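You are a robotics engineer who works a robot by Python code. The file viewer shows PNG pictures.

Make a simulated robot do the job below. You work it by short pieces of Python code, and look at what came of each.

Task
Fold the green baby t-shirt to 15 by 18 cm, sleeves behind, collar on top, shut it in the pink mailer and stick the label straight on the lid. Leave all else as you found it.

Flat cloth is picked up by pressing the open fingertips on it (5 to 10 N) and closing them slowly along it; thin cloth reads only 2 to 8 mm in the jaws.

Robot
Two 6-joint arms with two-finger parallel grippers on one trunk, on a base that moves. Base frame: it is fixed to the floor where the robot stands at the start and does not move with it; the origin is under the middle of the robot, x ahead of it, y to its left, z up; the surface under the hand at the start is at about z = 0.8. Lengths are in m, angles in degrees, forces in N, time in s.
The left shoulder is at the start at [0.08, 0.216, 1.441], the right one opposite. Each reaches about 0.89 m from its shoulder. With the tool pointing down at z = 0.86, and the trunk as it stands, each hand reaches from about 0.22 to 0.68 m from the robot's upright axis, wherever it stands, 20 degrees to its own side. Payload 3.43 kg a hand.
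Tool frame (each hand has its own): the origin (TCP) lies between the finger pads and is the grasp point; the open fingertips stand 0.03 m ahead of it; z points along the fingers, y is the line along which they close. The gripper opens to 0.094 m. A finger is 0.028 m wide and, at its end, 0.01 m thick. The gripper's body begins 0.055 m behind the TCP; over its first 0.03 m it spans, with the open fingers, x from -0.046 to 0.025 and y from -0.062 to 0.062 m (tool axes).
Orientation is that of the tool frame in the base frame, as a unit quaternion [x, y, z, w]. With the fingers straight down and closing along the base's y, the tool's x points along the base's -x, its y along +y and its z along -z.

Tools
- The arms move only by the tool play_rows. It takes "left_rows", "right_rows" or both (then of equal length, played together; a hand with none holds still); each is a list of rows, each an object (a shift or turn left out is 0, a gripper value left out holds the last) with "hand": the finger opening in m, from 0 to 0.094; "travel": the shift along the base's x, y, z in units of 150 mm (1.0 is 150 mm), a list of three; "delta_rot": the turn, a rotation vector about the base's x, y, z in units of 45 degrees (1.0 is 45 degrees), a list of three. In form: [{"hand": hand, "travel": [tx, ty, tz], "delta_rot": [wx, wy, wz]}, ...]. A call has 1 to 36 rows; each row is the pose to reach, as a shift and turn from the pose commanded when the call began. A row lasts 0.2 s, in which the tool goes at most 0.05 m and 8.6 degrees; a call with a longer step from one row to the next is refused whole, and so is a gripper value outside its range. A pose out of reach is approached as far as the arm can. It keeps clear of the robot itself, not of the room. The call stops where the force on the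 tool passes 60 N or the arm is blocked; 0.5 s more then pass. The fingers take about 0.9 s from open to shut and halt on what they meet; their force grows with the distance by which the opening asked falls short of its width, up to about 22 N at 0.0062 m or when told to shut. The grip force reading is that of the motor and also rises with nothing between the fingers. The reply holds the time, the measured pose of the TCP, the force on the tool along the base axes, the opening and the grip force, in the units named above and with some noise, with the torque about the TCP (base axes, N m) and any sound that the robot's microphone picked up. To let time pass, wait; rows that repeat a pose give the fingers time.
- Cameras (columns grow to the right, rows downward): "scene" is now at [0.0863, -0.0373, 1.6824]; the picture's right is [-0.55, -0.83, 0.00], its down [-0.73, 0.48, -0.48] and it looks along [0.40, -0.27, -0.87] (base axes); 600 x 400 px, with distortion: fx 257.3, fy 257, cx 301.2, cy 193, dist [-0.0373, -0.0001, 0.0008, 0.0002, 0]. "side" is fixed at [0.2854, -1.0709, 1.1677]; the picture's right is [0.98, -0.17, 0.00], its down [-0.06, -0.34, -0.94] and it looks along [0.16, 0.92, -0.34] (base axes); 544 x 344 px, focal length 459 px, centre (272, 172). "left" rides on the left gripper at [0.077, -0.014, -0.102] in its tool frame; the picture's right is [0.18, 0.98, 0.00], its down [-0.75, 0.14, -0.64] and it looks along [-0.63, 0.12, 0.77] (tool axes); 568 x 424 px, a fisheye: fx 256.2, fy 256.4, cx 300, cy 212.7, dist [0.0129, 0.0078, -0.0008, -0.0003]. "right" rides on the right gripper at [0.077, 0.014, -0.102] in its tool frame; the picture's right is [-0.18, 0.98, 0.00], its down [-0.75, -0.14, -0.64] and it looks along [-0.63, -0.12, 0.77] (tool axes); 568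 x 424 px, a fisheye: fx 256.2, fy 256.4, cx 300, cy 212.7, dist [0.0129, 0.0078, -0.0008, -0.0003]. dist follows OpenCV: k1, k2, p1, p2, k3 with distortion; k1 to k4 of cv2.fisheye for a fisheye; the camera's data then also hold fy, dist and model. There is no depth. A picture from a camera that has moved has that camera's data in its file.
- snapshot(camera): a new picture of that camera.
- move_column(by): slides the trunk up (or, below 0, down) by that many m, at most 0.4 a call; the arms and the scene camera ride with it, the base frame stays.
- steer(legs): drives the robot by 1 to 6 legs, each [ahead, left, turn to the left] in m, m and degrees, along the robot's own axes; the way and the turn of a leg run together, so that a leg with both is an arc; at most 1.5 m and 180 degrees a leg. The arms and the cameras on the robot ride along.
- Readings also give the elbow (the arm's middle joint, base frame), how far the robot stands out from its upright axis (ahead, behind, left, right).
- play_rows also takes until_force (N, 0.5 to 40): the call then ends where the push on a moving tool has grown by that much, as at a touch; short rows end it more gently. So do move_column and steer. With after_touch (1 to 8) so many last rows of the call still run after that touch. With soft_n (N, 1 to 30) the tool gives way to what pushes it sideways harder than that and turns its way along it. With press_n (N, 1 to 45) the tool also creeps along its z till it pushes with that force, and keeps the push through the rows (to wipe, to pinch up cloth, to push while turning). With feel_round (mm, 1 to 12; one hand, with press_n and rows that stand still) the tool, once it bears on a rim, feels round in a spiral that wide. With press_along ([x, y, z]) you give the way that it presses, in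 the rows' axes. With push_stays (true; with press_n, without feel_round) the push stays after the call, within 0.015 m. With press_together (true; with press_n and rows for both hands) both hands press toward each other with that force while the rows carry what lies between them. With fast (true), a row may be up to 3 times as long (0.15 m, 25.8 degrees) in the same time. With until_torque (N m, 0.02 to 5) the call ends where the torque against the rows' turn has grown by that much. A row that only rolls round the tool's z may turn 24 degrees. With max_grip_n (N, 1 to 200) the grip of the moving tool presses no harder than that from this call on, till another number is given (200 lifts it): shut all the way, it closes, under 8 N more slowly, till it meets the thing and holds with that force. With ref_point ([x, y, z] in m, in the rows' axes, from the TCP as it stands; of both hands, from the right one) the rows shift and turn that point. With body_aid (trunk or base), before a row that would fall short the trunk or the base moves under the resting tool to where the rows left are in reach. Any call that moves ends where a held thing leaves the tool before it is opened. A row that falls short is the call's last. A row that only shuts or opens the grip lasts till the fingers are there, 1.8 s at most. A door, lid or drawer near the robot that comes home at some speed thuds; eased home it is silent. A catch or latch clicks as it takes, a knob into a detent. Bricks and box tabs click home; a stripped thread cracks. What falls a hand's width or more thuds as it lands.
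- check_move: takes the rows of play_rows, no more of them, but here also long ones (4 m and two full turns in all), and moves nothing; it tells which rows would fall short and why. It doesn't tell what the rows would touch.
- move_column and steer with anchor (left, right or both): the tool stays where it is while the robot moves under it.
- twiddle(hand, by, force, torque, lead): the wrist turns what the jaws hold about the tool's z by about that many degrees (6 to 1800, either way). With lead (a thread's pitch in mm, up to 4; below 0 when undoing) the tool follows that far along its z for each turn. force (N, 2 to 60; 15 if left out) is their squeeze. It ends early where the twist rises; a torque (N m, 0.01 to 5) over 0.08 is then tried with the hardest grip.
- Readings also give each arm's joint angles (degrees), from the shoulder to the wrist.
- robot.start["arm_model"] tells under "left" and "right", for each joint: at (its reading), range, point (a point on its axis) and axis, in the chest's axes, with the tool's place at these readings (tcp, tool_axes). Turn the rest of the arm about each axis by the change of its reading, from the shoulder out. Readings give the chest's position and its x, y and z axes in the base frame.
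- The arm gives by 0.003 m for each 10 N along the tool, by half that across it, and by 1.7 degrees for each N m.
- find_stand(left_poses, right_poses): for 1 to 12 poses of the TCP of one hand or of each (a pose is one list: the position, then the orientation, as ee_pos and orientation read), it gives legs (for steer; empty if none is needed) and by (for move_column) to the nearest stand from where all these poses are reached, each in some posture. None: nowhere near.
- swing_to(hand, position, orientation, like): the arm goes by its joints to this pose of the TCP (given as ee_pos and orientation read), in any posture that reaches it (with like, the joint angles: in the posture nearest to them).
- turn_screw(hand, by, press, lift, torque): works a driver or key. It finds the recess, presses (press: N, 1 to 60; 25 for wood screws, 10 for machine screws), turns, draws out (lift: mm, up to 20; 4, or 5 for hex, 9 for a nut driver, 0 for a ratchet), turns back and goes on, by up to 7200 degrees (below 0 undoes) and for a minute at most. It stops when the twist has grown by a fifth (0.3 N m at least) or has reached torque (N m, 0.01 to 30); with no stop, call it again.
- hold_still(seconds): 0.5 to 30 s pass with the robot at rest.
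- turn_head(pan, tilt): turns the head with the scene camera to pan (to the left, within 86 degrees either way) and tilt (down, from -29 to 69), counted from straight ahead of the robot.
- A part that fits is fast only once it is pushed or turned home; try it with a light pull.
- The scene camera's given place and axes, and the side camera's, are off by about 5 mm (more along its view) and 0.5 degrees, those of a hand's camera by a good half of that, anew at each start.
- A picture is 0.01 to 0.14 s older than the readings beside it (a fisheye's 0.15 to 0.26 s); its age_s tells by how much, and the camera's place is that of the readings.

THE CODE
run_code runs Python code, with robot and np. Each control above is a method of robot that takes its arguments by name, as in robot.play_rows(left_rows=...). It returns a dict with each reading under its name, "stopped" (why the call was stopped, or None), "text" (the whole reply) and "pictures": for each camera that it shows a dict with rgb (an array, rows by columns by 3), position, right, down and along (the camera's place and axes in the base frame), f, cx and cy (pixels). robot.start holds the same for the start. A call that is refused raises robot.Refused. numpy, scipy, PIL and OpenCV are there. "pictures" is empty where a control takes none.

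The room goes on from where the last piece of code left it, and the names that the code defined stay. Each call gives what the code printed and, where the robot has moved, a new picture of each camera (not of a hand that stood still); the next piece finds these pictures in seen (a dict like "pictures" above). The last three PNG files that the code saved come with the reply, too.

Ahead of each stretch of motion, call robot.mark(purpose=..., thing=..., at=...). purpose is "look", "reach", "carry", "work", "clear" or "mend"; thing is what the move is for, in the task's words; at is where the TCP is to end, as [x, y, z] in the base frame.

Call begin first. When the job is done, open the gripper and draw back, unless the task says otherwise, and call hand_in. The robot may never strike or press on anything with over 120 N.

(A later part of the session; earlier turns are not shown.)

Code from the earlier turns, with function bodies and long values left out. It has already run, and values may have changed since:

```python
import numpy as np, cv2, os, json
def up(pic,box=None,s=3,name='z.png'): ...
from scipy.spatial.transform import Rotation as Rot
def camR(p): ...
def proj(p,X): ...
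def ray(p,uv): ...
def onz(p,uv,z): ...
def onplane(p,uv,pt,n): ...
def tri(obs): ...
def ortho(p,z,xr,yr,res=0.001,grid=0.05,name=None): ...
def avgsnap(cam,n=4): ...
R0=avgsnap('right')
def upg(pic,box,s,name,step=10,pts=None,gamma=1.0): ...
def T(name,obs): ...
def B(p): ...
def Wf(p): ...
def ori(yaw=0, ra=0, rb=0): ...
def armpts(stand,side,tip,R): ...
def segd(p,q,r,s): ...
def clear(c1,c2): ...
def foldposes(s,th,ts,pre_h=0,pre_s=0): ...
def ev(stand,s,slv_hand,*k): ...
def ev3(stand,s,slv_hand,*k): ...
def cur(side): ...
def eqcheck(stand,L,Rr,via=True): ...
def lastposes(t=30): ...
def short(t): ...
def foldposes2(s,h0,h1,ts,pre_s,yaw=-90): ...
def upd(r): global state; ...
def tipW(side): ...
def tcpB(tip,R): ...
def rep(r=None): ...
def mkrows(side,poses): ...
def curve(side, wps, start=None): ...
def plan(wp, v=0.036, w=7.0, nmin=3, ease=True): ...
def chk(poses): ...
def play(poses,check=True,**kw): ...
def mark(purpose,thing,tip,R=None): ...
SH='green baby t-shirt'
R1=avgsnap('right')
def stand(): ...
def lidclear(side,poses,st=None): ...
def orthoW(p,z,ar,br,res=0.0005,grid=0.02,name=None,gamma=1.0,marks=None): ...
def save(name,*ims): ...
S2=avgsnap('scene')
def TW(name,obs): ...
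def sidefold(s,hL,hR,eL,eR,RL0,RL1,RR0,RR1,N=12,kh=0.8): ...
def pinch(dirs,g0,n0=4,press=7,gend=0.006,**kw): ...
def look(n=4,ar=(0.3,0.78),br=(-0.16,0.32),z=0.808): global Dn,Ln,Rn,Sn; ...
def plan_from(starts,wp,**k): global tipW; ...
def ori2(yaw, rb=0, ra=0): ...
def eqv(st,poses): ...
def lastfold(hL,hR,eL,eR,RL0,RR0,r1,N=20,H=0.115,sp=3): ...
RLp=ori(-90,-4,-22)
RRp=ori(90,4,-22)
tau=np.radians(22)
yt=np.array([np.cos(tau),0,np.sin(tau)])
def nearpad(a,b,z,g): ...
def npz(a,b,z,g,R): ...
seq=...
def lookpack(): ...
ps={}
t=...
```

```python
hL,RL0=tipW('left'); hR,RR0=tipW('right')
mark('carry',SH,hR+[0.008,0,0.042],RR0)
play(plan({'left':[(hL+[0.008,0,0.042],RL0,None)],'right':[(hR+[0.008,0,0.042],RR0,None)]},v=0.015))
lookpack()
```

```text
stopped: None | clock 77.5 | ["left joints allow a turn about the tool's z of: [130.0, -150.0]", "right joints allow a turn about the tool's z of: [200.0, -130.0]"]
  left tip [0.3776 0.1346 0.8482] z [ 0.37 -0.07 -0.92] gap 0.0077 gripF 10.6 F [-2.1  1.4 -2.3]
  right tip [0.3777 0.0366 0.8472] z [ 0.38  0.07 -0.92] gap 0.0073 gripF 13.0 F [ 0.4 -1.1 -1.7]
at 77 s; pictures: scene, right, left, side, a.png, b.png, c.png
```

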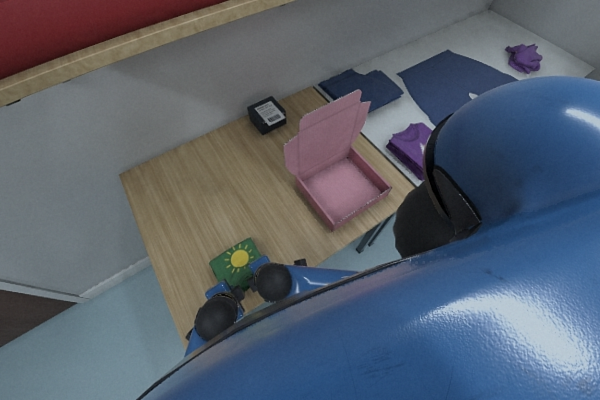

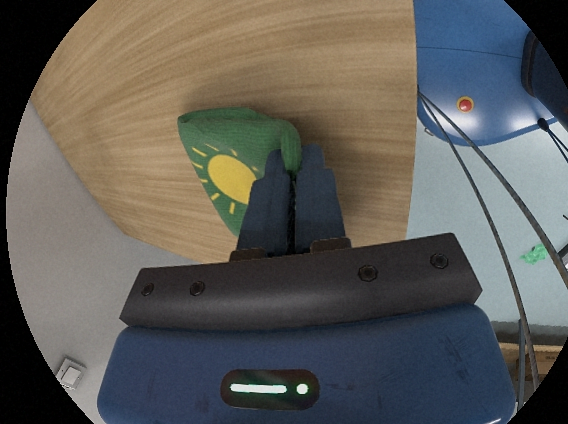

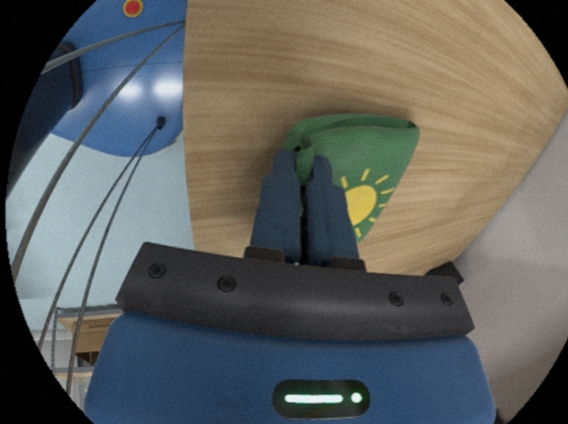

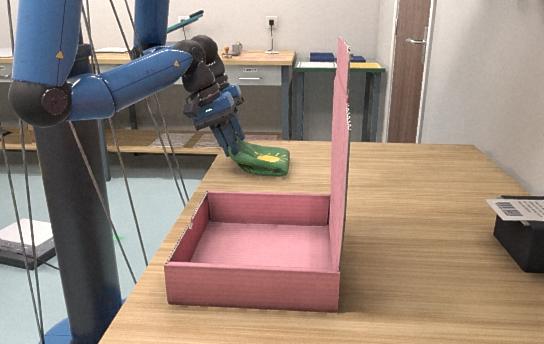

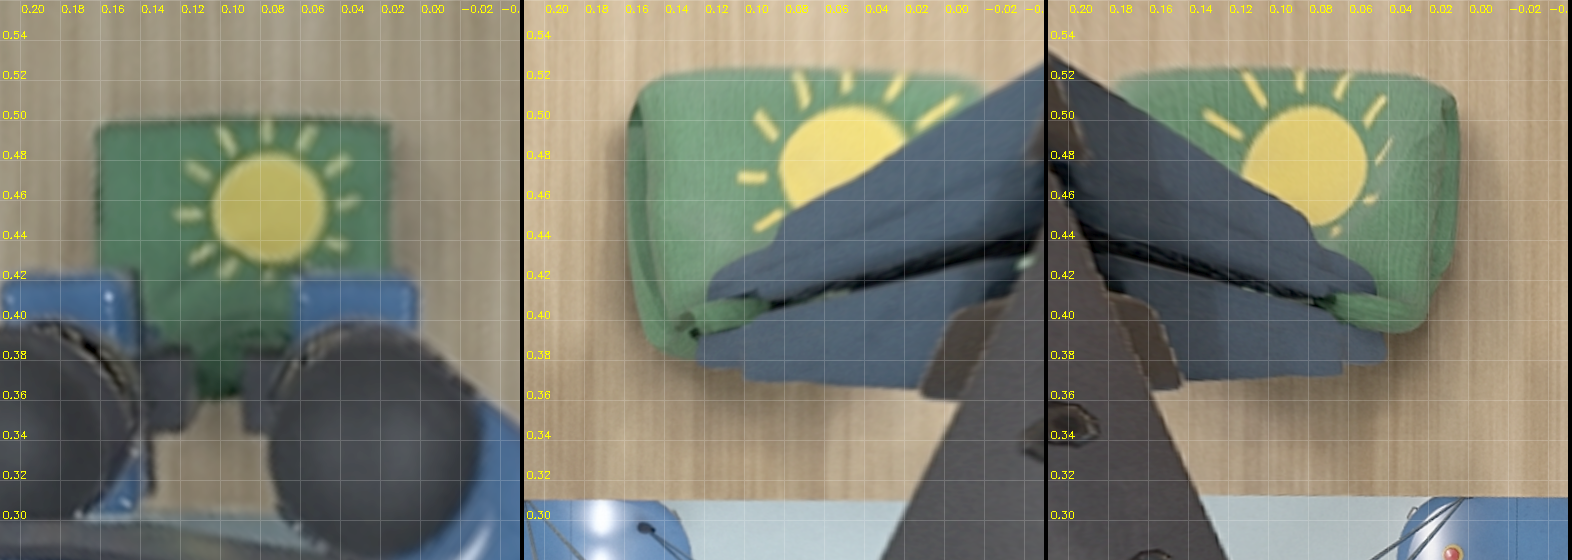

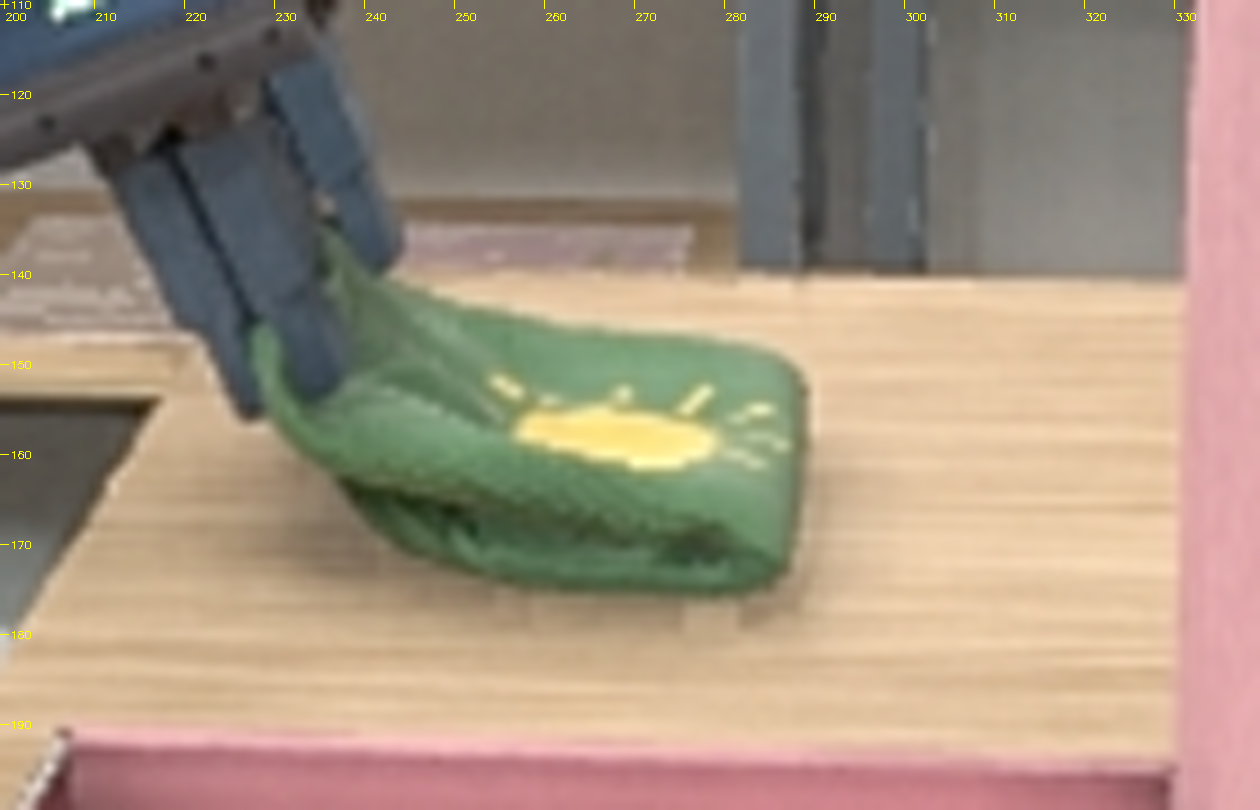

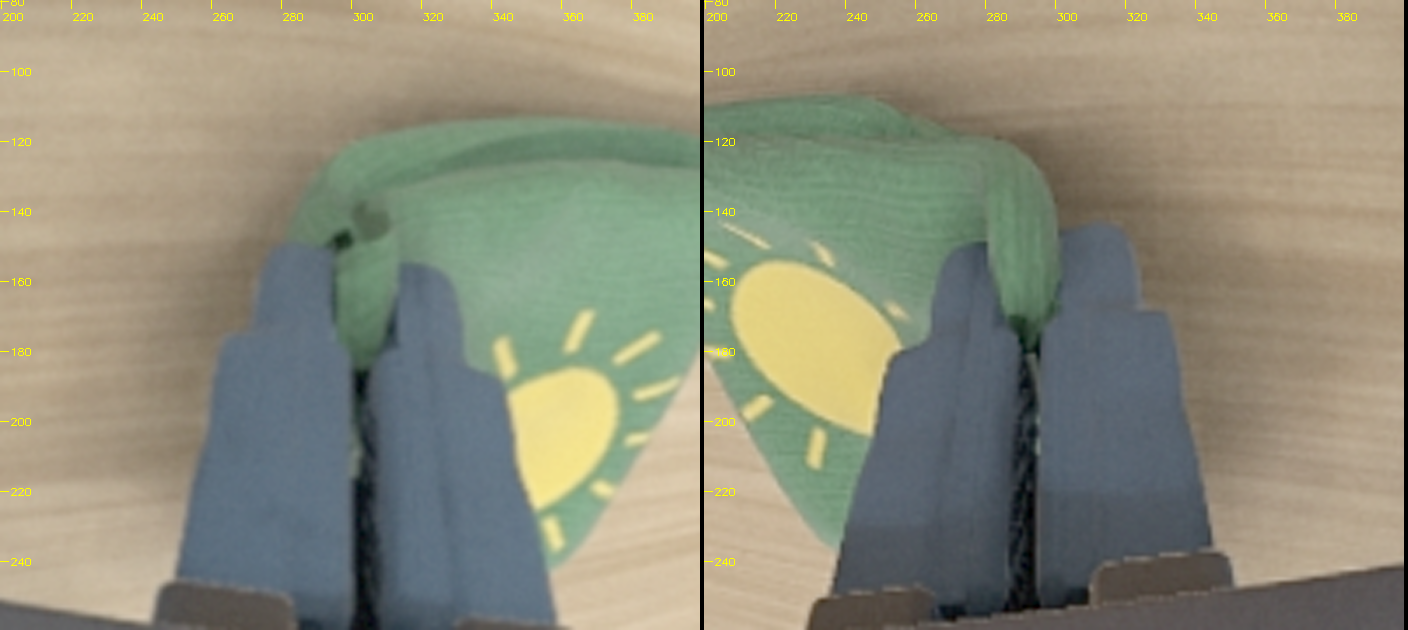

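```python
save('a.png',*[orthoW(p,0.858,(0.34,0.62),(-0.50,-0.19),0.0006,gamma=0.7,grid=0.02) for p in (R0,R1,Sn)])
save('b.png',upg(R1,(310,0,568,330),4,None,step=20,gamma=0.7))
def orthoV(p,a,zr,br,res=0.0005,gamma=0.75,grid=0.02):
    Zs=np.arange(zr[1],zr[0],-res); Bs=np.arange(br[1],br[0],-res); Z,Y=np.meshgrid(Zs,Bs,indexing='ij'); Pw=np.stack([np.full_like(Z,a),Y,Z],-1)
    uv=np.nan_to_num(proj(p,B(Pw.reshape(-1,3)).reshape(Pw.shape)),nan=-10).astype(np.float32)
    im=cv2.remap(np.ascontiguousarray(p['rgb']),uv[...,0],uv[...,1],cv2.INTER_CUBIC); im=(255*(im/255.)**gamma).astype(np.uint8); ov=im.copy()
    xa=np.arange(np.ceil(zr[0]/grid)*grid,zr[1],grid); yb=np.arange(np.ceil(br[0]/grid)*grid,br[1],grid)
    for x in xa: r=int(round((zr[1]-x)/res)); cv2.line(ov,(0,r),(im.shape[1],r),(255,255,255),1)
    for y in yb: c=int(round((br[1]-y)/res)); cv2.line(ov,(c,0),(c,im.shape[0]),(255,255,255),1)
    im=cv2.addWeighted(im,0.82,ov,0.18,0)
    for x in xa: cv2.putText(im,'%.2f'%x,(2,int(round((zr[1]-x)/res))-2),0,0.35,(255,255,0),1)
    for y in yb: cv2.putText(im,'%.2f'%y,(int(round((br[1]-y)/res))+1,12),0,0.33,(255,255,0),1)
    return im
save('c.png',orthoV(S2,0.588,(0.79,1.15),(-0.54,-0.16)),orthoV(Sn,0.588,(0.79,1.15),(-0.54,-0.16)))
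```

```text
at 77 s; pictures: a.png, b.png, c.png
```

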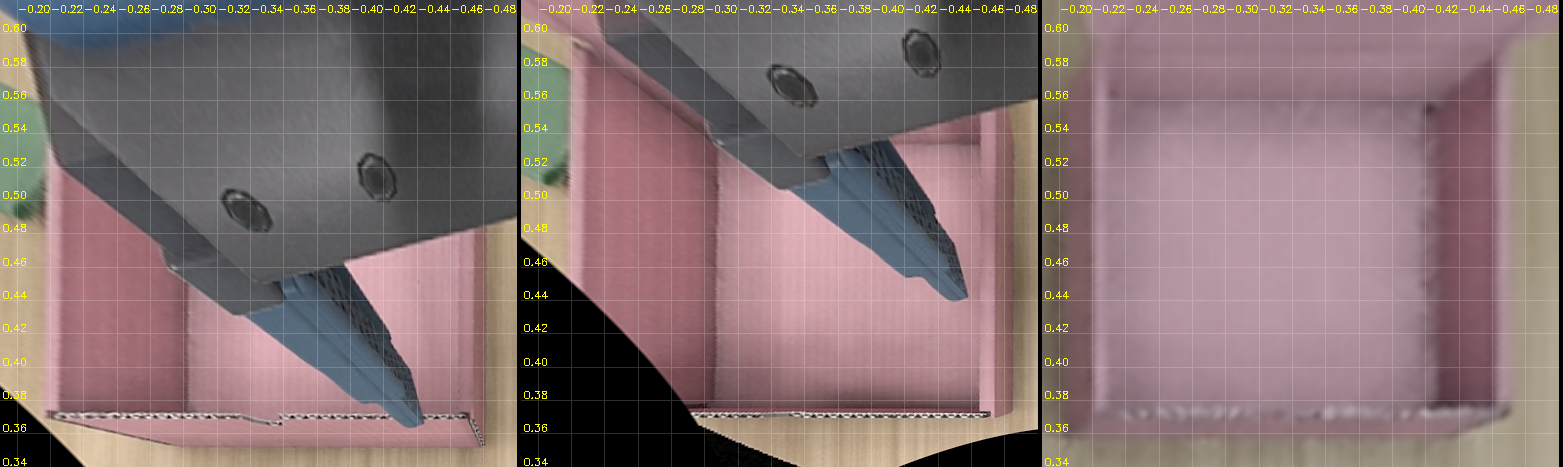

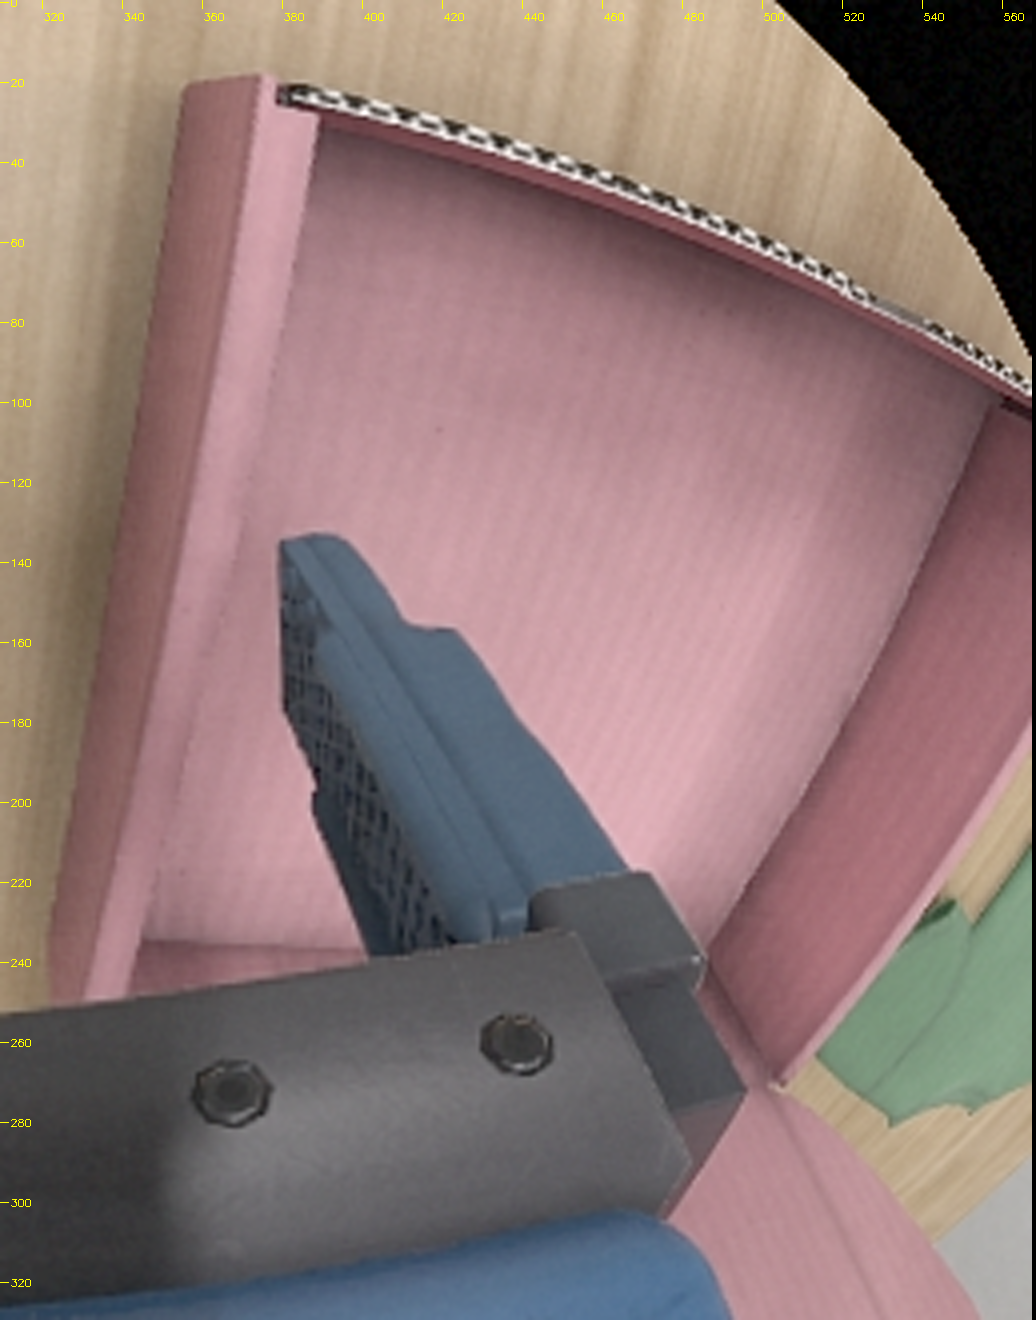

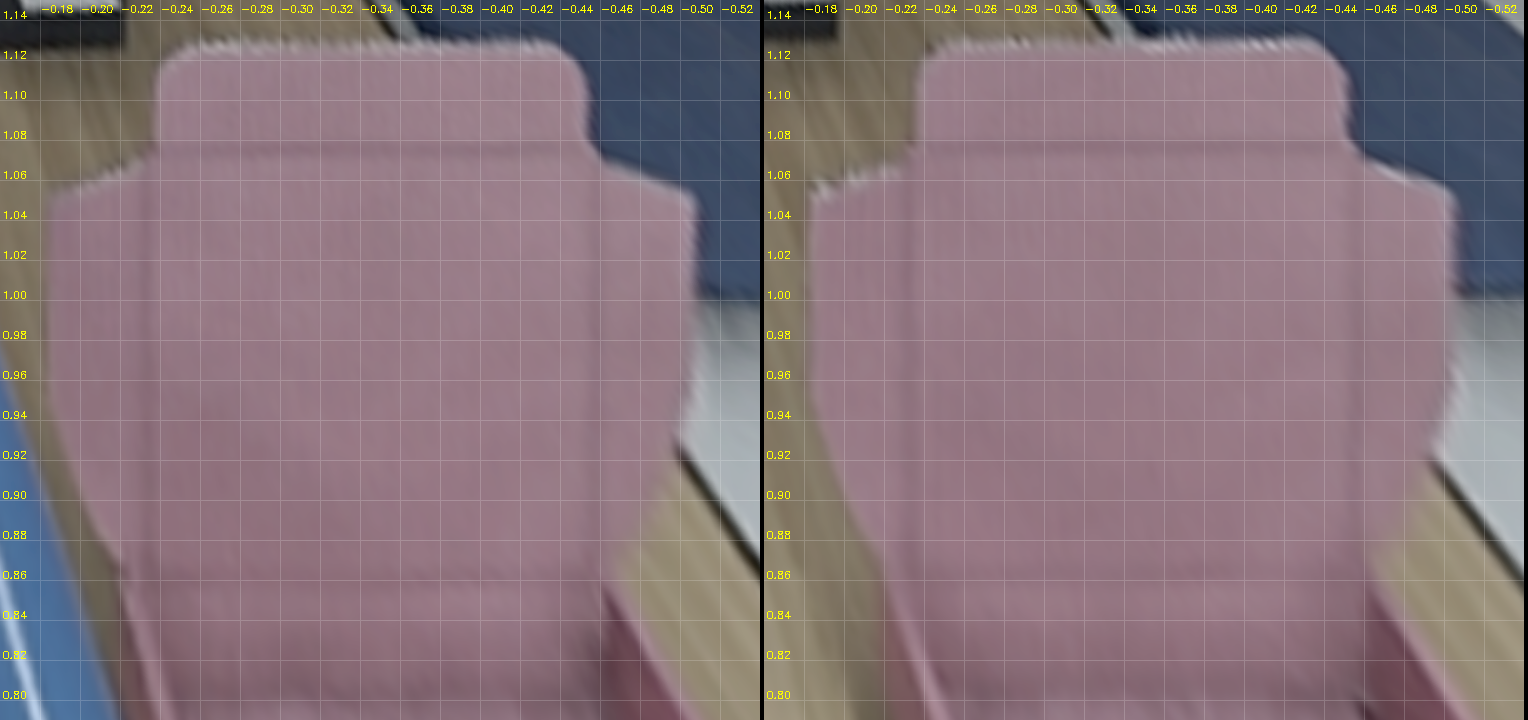

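```python
hL,RL0=tipW('left'); hR,RR0=tipW('right')
RLc=ori(-90,-4,-36); RRc=ori(90,4,-36)
wp={'left':[((0.41,hL[1],0.90),ori(-90,-4,-30),None),((0.475,hL[1],0.94),RLc,None)],'right':[((0.41,hR[1],0.90),ori(90,4,-30),None),((0.475,hR[1],0.94),RRc,None)]}
mark('carry',SH,(0.475,hR[1],1.025),RRc)
play(plan(wp,v=0.025))
r=upd(robot.move_column(by=0.085)); rep(r); print(stand())
look(); upg(Dn,(180,40,350,200),7,'b.png',step=10,gamma=0.8)
save('c.png',upg(Ln,(200,30,450,260),3,None,step=20,gamma=0.6),upg(Rn,(150,30,400,260),3,None,step=20,gamma=0.6))
```

```text
stopped: None | clock 79.4 | ["left joints allow a turn about the tool's z of: [110.0, -150.0]", "right joints allow a turn about the tool's z of: [150.0, -120.0]"]
  left tip [0.4755 0.1345 0.94  ] z [ 0.58 -0.05 -0.81] gap 0.0073 gripF 9.4 F [-3.   1.2 -0.3]
  right tip [0.4753 0.0361 0.9405] z [ 0.59  0.05 -0.81] gap 0.0073 gripF 12.6 F [-0.2 -2.5 -1.1]
stopped: None | clock 81.0 | []
  left tip [0.4753 0.1349 1.0248] z [ 0.59 -0.05 -0.81] gap 0.0073 gripF 9.7 F [-1.6  0.9  0.7]
  right tip [0.4752 0.036  1.0245] z [ 0.59  0.05 -0.81] gap 0.0073 gripF 13.3 F [ 1.3 -2.5 -0.5]
(np.float64(0.08909434121476634), np.float64(0.06865565063056926), -0.10000000000000142, 1.4563)
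at 81 s; pictures: scene, right, left, side, a.png, b.png, c.png
```

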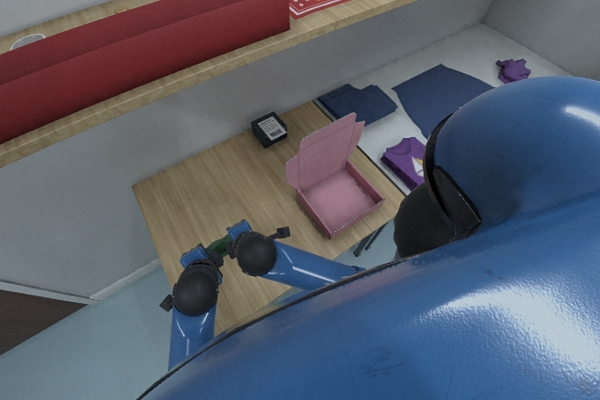

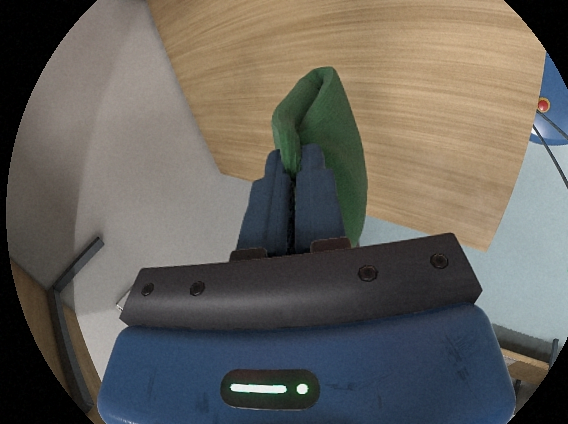

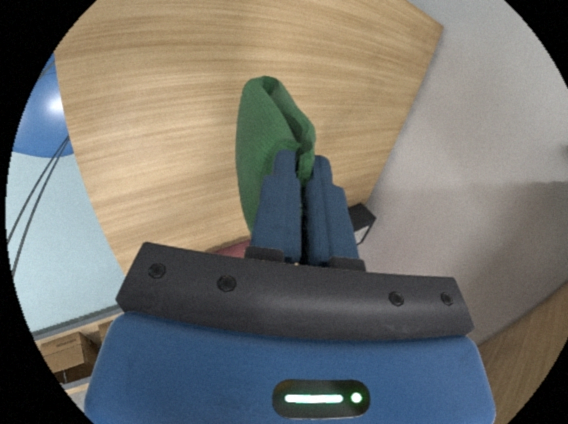

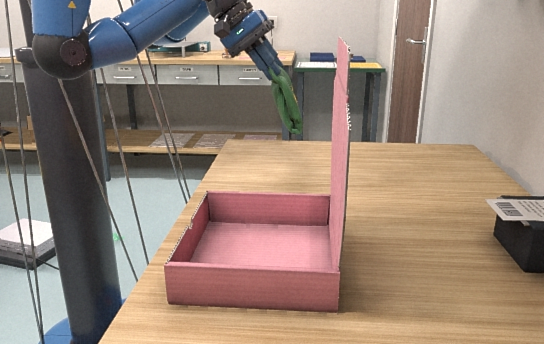

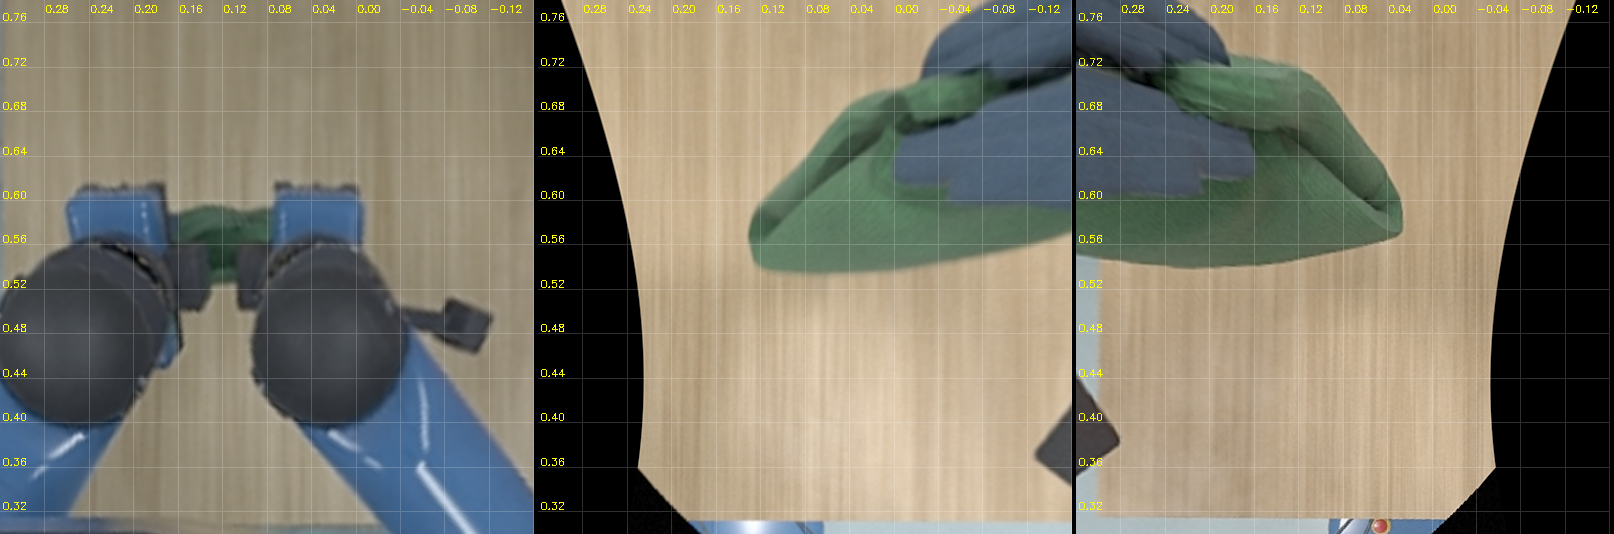

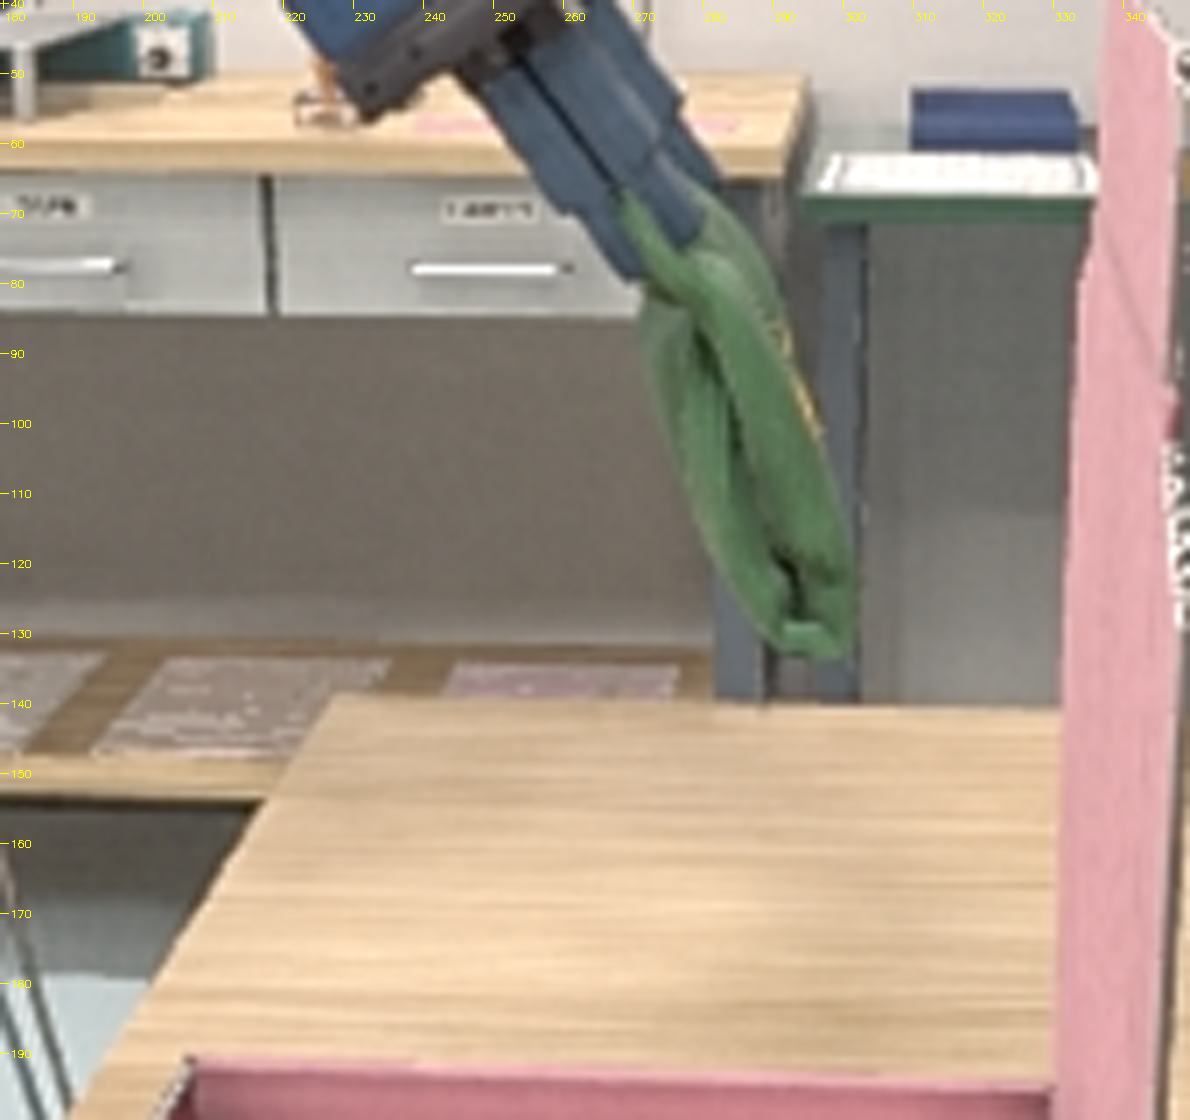

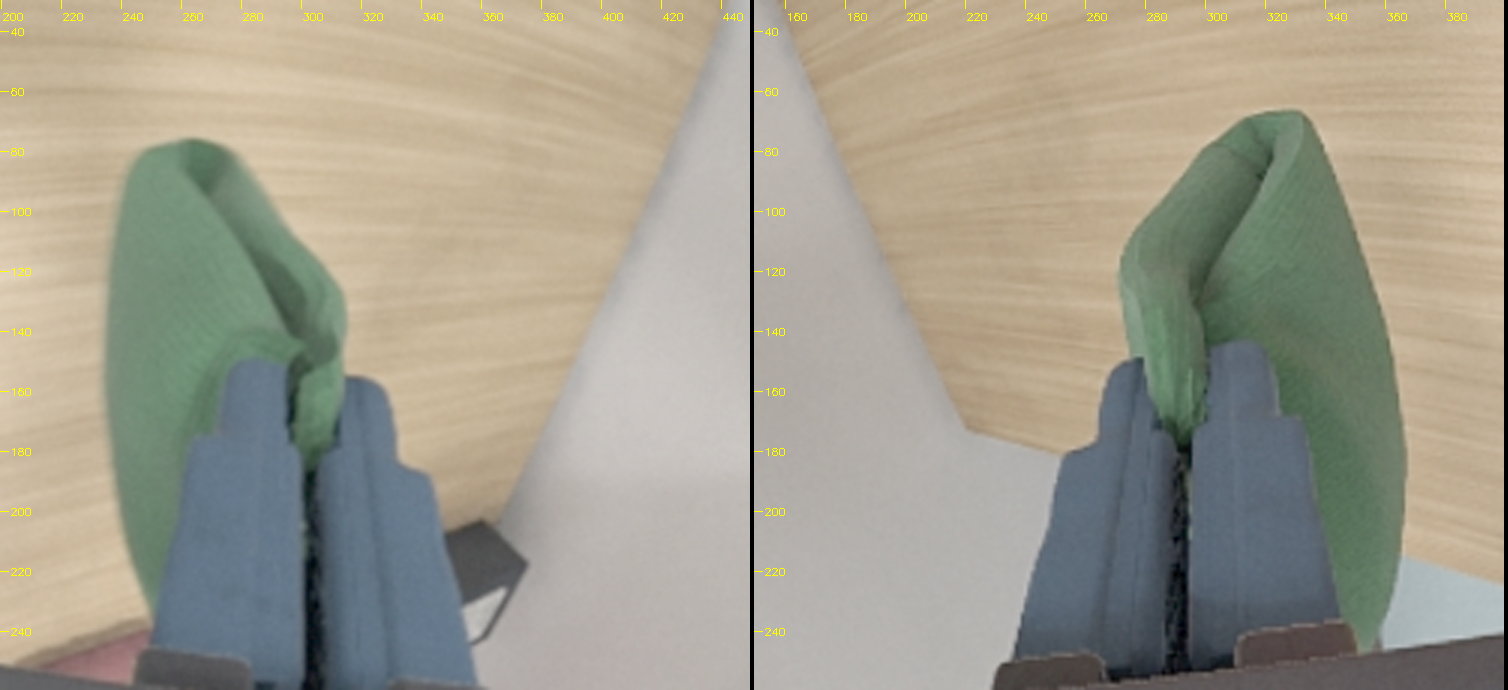

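```python
HA,HZ=0.588,0.859; BC=-0.346; WB={'left':-0.235,'right':-0.457}
def lidf(phi):
    p=np.radians(phi); return np.array([-np.cos(p),0,np.sin(p)]),np.array([-np.sin(p),0,-np.cos(p)])
def wingpose(side,phi,beta,s=0.182,r=0.032):
    es,n=lidf(phi); b=np.radians(beta); w=np.cos(b)*np.array([0,1. if side=='left' else -1.,0])+np.sin(b)*n
    z=-es; R=Rot.from_matrix(np.c_[w,np.cross(z,w),z]); return np.array([HA,WB[side],HZ])+s*es+r*w,R
for st in [(0.0,-0.355,0,1.505),(0.03,-0.355,0,1.505),(0.05,-0.355,0,1.505)]:
    ps={}
    for s in ('left','right'):
        t,R=tipW(s); L=[(t+[st[0]-0.089,-0.424,st[3]-1.456],R,None)]
        L+=[wingpose(s,90,0,0.23)+(None,)]+[wingpose(s,p,b)+(None,) for p,b in ((90,0),(80,45),(70,90),(65,120),(55,95),(35,95),(20,95))]
        ps[s]=L
    print(st,short(chk(eqv(st,ps))))
```

```text
(0.0, -0.355, 0, 1.505) l[2|he shoulder)|0.047] r[2|he shoulder)|0.047]
(0.03, -0.355, 0, 1.505) l[2|he shoulder)|0.057] r[2|he shoulder)|0.058]
(0.05, -0.355, 0, 1.505) l[2|he shoulder)|0.057] r[2,9|he shoulder)|0.059]
at 81 s; pictures: scene, side
```

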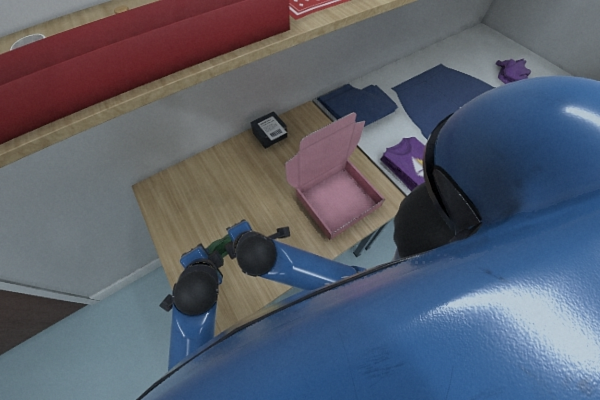

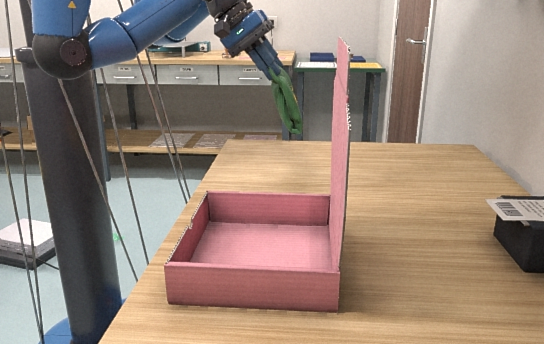

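```python
hR,RR0=tipW('right')
mark('carry',SH,hR+[-0.069,-0.423,0],RR0)
r=upd(robot.steer(legs=[[-0.068,-0.423,0.1]])); rep(r); print(stand())
def lookbox(z=0.858):
    global Ln,Rn,Sn,Dn
    Ln=avgsnap('left',4); Rn=avgsnap('right',4); Sn=avgsnap('scene',6); Dn=avgsnap('side',4)
    save('a.png',*[orthoW(p,z,(0.32,0.64),(-0.50,-0.19),0.0006,gamma=0.7,grid=0.02) for p in (Sn,Ln,Rn)])
lookbox()
```

```text
stopped: None | clock 84.5 | []
  left tip [ 0.4047 -0.2846  1.0246] z [ 0.59 -0.06 -0.81] gap 0.0073 gripF 10.5 F [-1.2  0.2 -0.4]
  right tip [ 0.4041 -0.3829  1.0251] z [ 0.59  0.05 -0.81] gap 0.0073 gripF 13.0 F [ 1.2 -2.3 -0.6]
(np.float64(0.016786677725721674), np.float64(-0.34772196860556964), -0.8000000000000007, 1.4563)
at 85 s; pictures: scene, right, left, side, a.png
```

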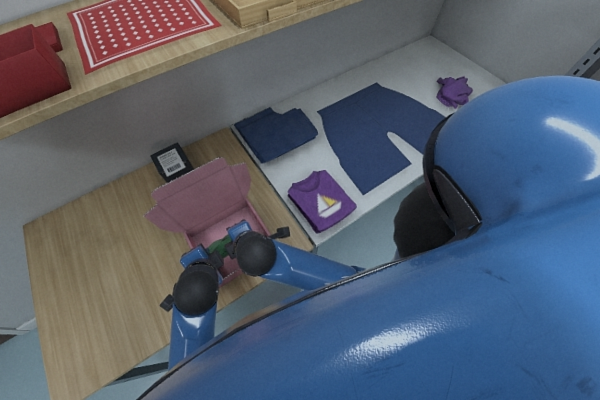

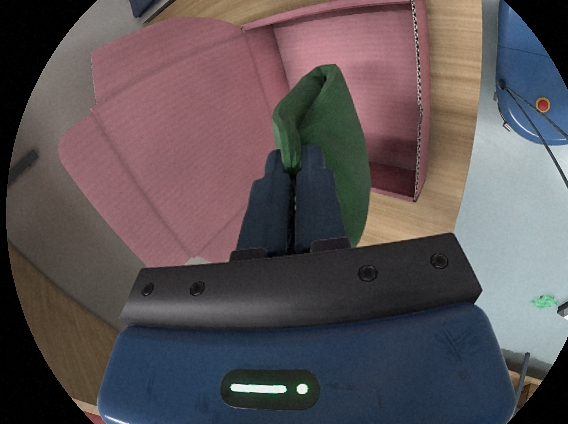

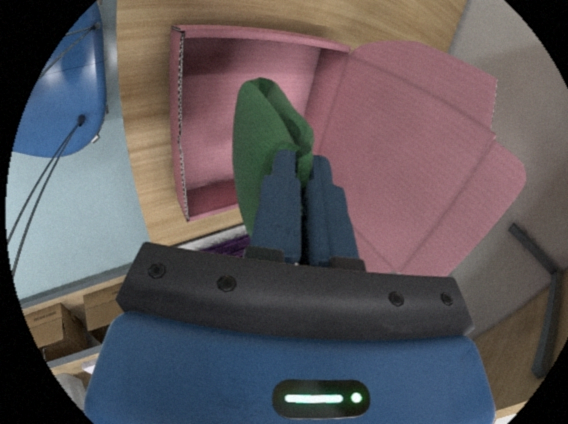

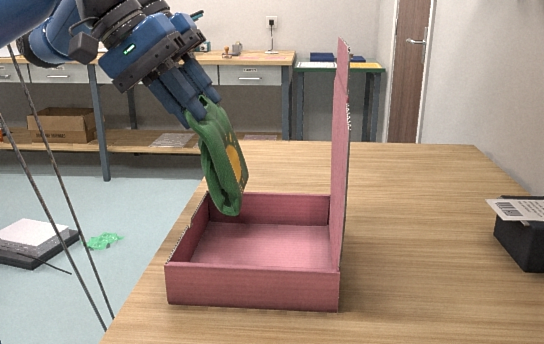

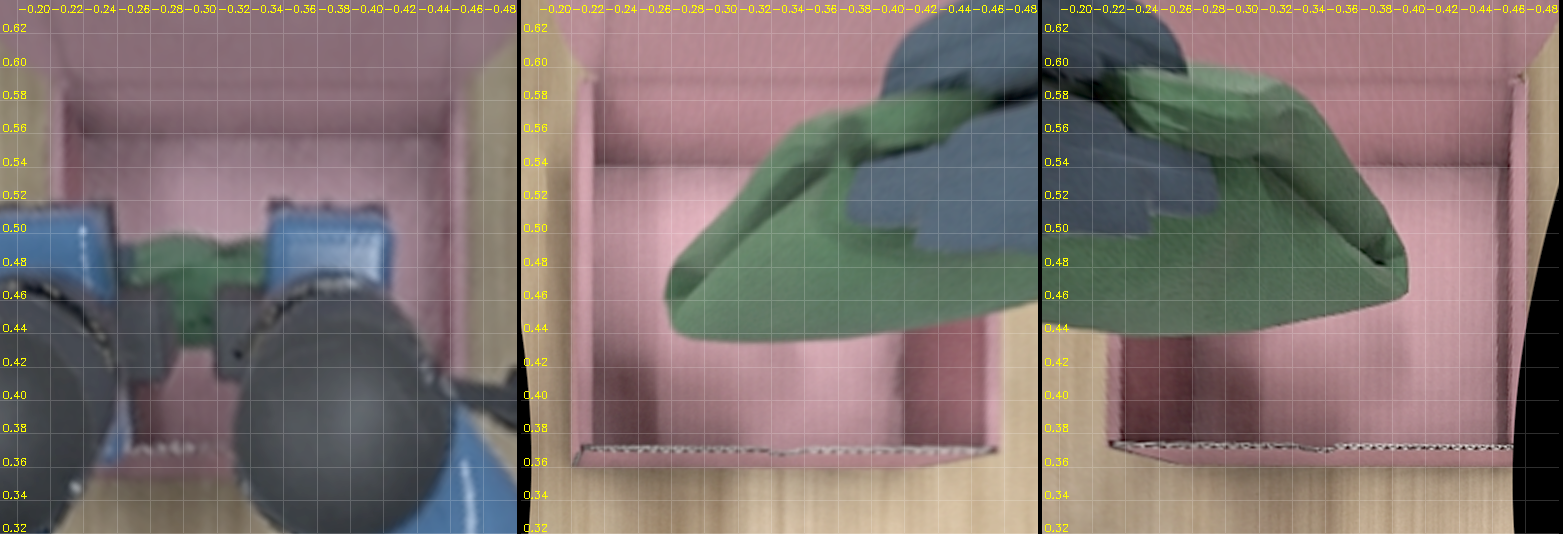

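```python
hL,RL0=tipW('left'); hR,RR0=tipW('right'); bL,bR=hL[1]-0.005,hR[1]-0.005
path=[(0.485,0.988,-36),(0.513,0.94,-36),(0.480,0.886,-36),(0.457,0.846,-34),(0.449,0.824,-32)]
wp={'left':[((a,bL,z),ori(-90,-4,t),None) for a,z,t in path],'right':[((a,bR,z),ori(90,4,t),None) for a,z,t in path]}
mark('carry',SH,(0.449,bR,0.824),ori(90,4,-32))
play(plan(wp,v=0.018))
lookbox(0.82); upg(Dn,(150,130,350,310),5,'b.png',step=10,gamma=0.8)
```

```text
stopped: None | clock 88.6 | ["left joints allow a turn about the tool's z of: [120.0, -150.0]", "right joints allow a turn about the tool's z of: [150.0, -120.0]"]
  left tip [ 0.4486 -0.2908  0.8247] z [ 0.53 -0.06 -0.84] gap 0.0077 gripF 9.4 F [-1.4  0.9  2.5]
  right tip [ 0.4483 -0.3892  0.8246] z [ 0.53  0.06 -0.85] gap 0.0073 gripF 13.5 F [ 1.3 -1.6  1. ]
at 89 s; pictures: scene, right, left, side, a.png, b.png
```

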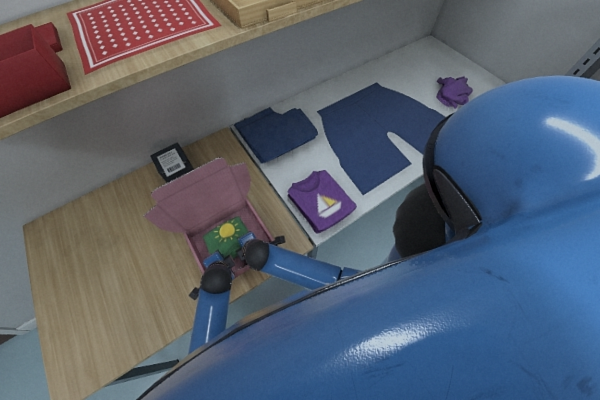

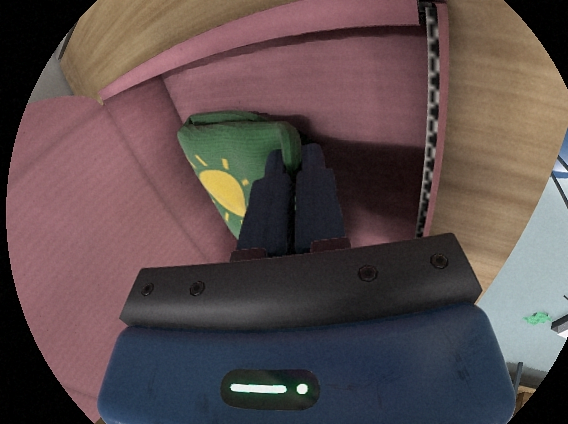

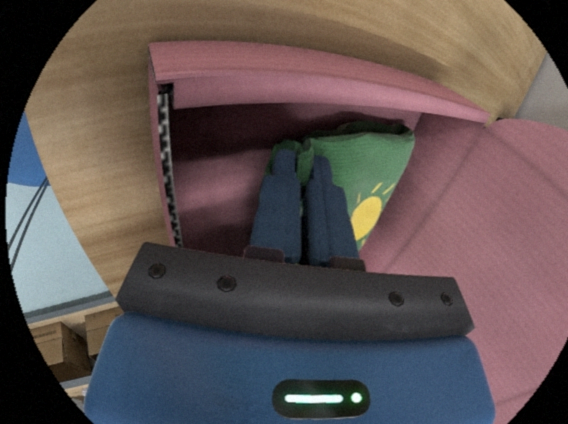

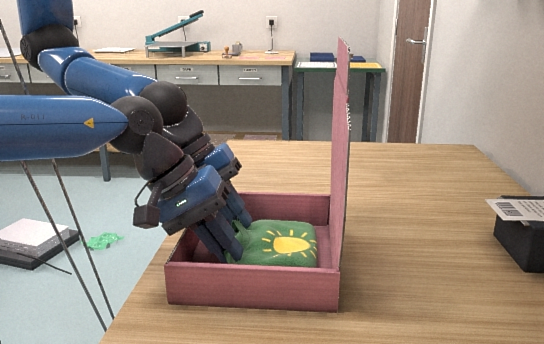

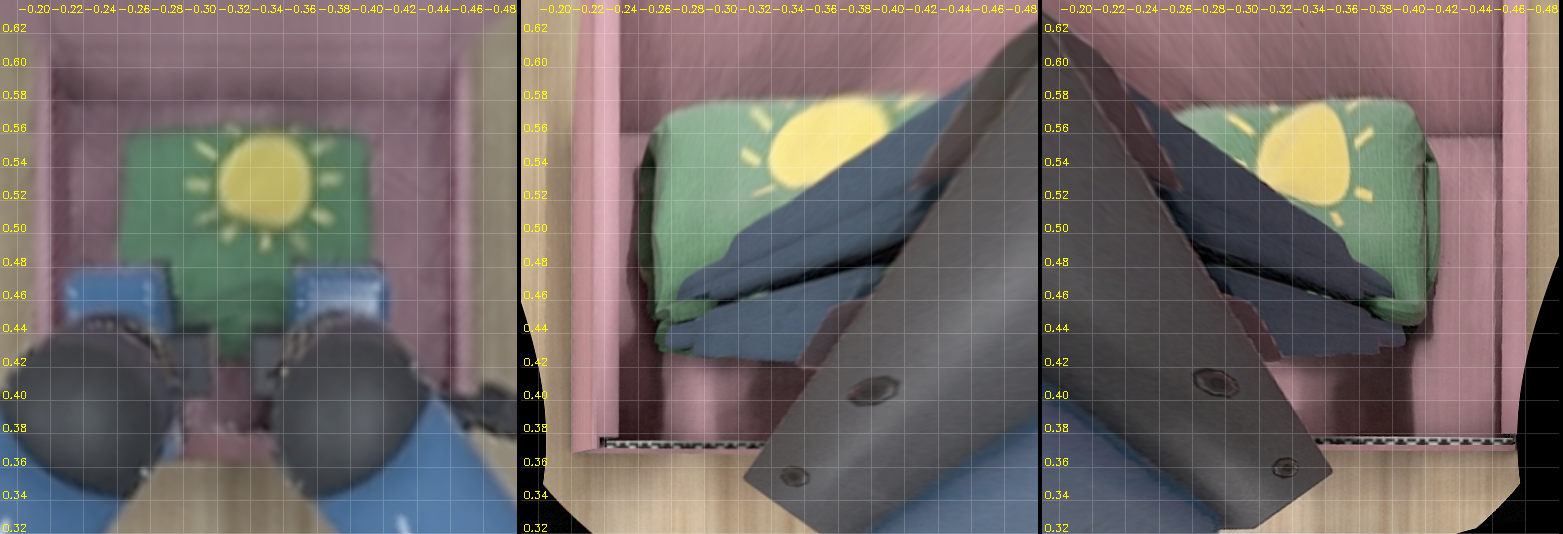

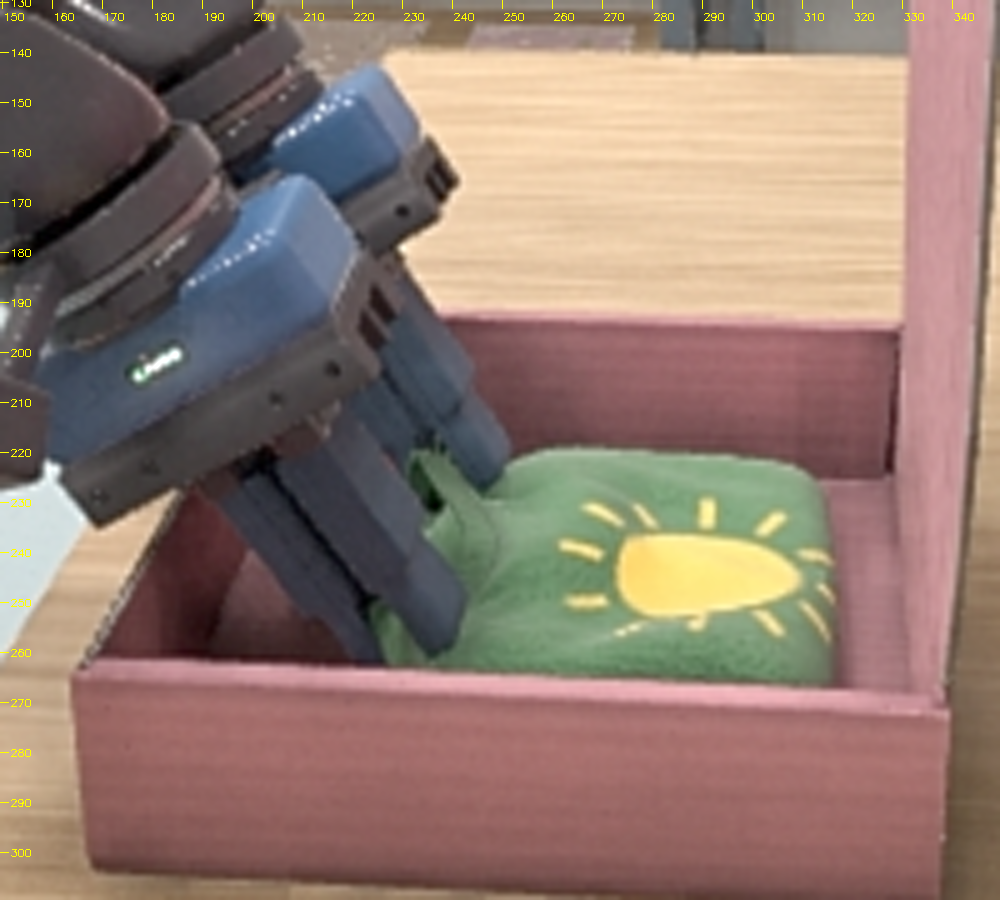

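```python
def sunc(p,box=None):
    im=p['rgb'].astype(int); m=((im[...,0]-im[...,2])>55)&((im[...,1]-im[...,2])>55)&(im[...,1]>0.85*im[...,0])
    m=cv2.morphologyEx(m.astype(np.uint8),cv2.MORPH_OPEN,np.ones((3,3),np.uint8))
    if box: mm=np.zeros_like(m); mm[box[1]:box[3],box[0]:box[2]]=1; m*=mm
    n,l,st,c=cv2.connectedComponentsWithStats(m); i=1+np.argmax(st[1:,4]); return c[i]
TW('sun',[(Sn,sunc(Sn,(200,210,260,260))),(Dn,sunc(Dn,(240,215,330,270)))])
for uv,b in (((265,219),-0.285),((300,221),-0.28),((313,229),-0.275),((316.5,255),-0.39)):
    print(uv,Wf(onplane(Dn,uv,B([0,b,0]),B([0,1,0]))))
save('c.png',upg(Ln,(240,90,440,260),3.8,None,step=20,gamma=0.6),upg(Rn,(160,90,360,260),3.8,None,step=20,gamma=0.6))
```

```text
sun [ 0.527  -0.3492  0.8269] [array([0.2, 0.2]), array([ 0.5, -0.3])]
(265, 219) [ 0.4804 -0.285   0.8359]
(300, 221) [ 0.5378 -0.28    0.8321]
(313, 229) [ 0.5597 -0.275   0.8158]
(316.5, 255) [ 0.5639 -0.39    0.8337]
at 89 s; pictures: c.png
```

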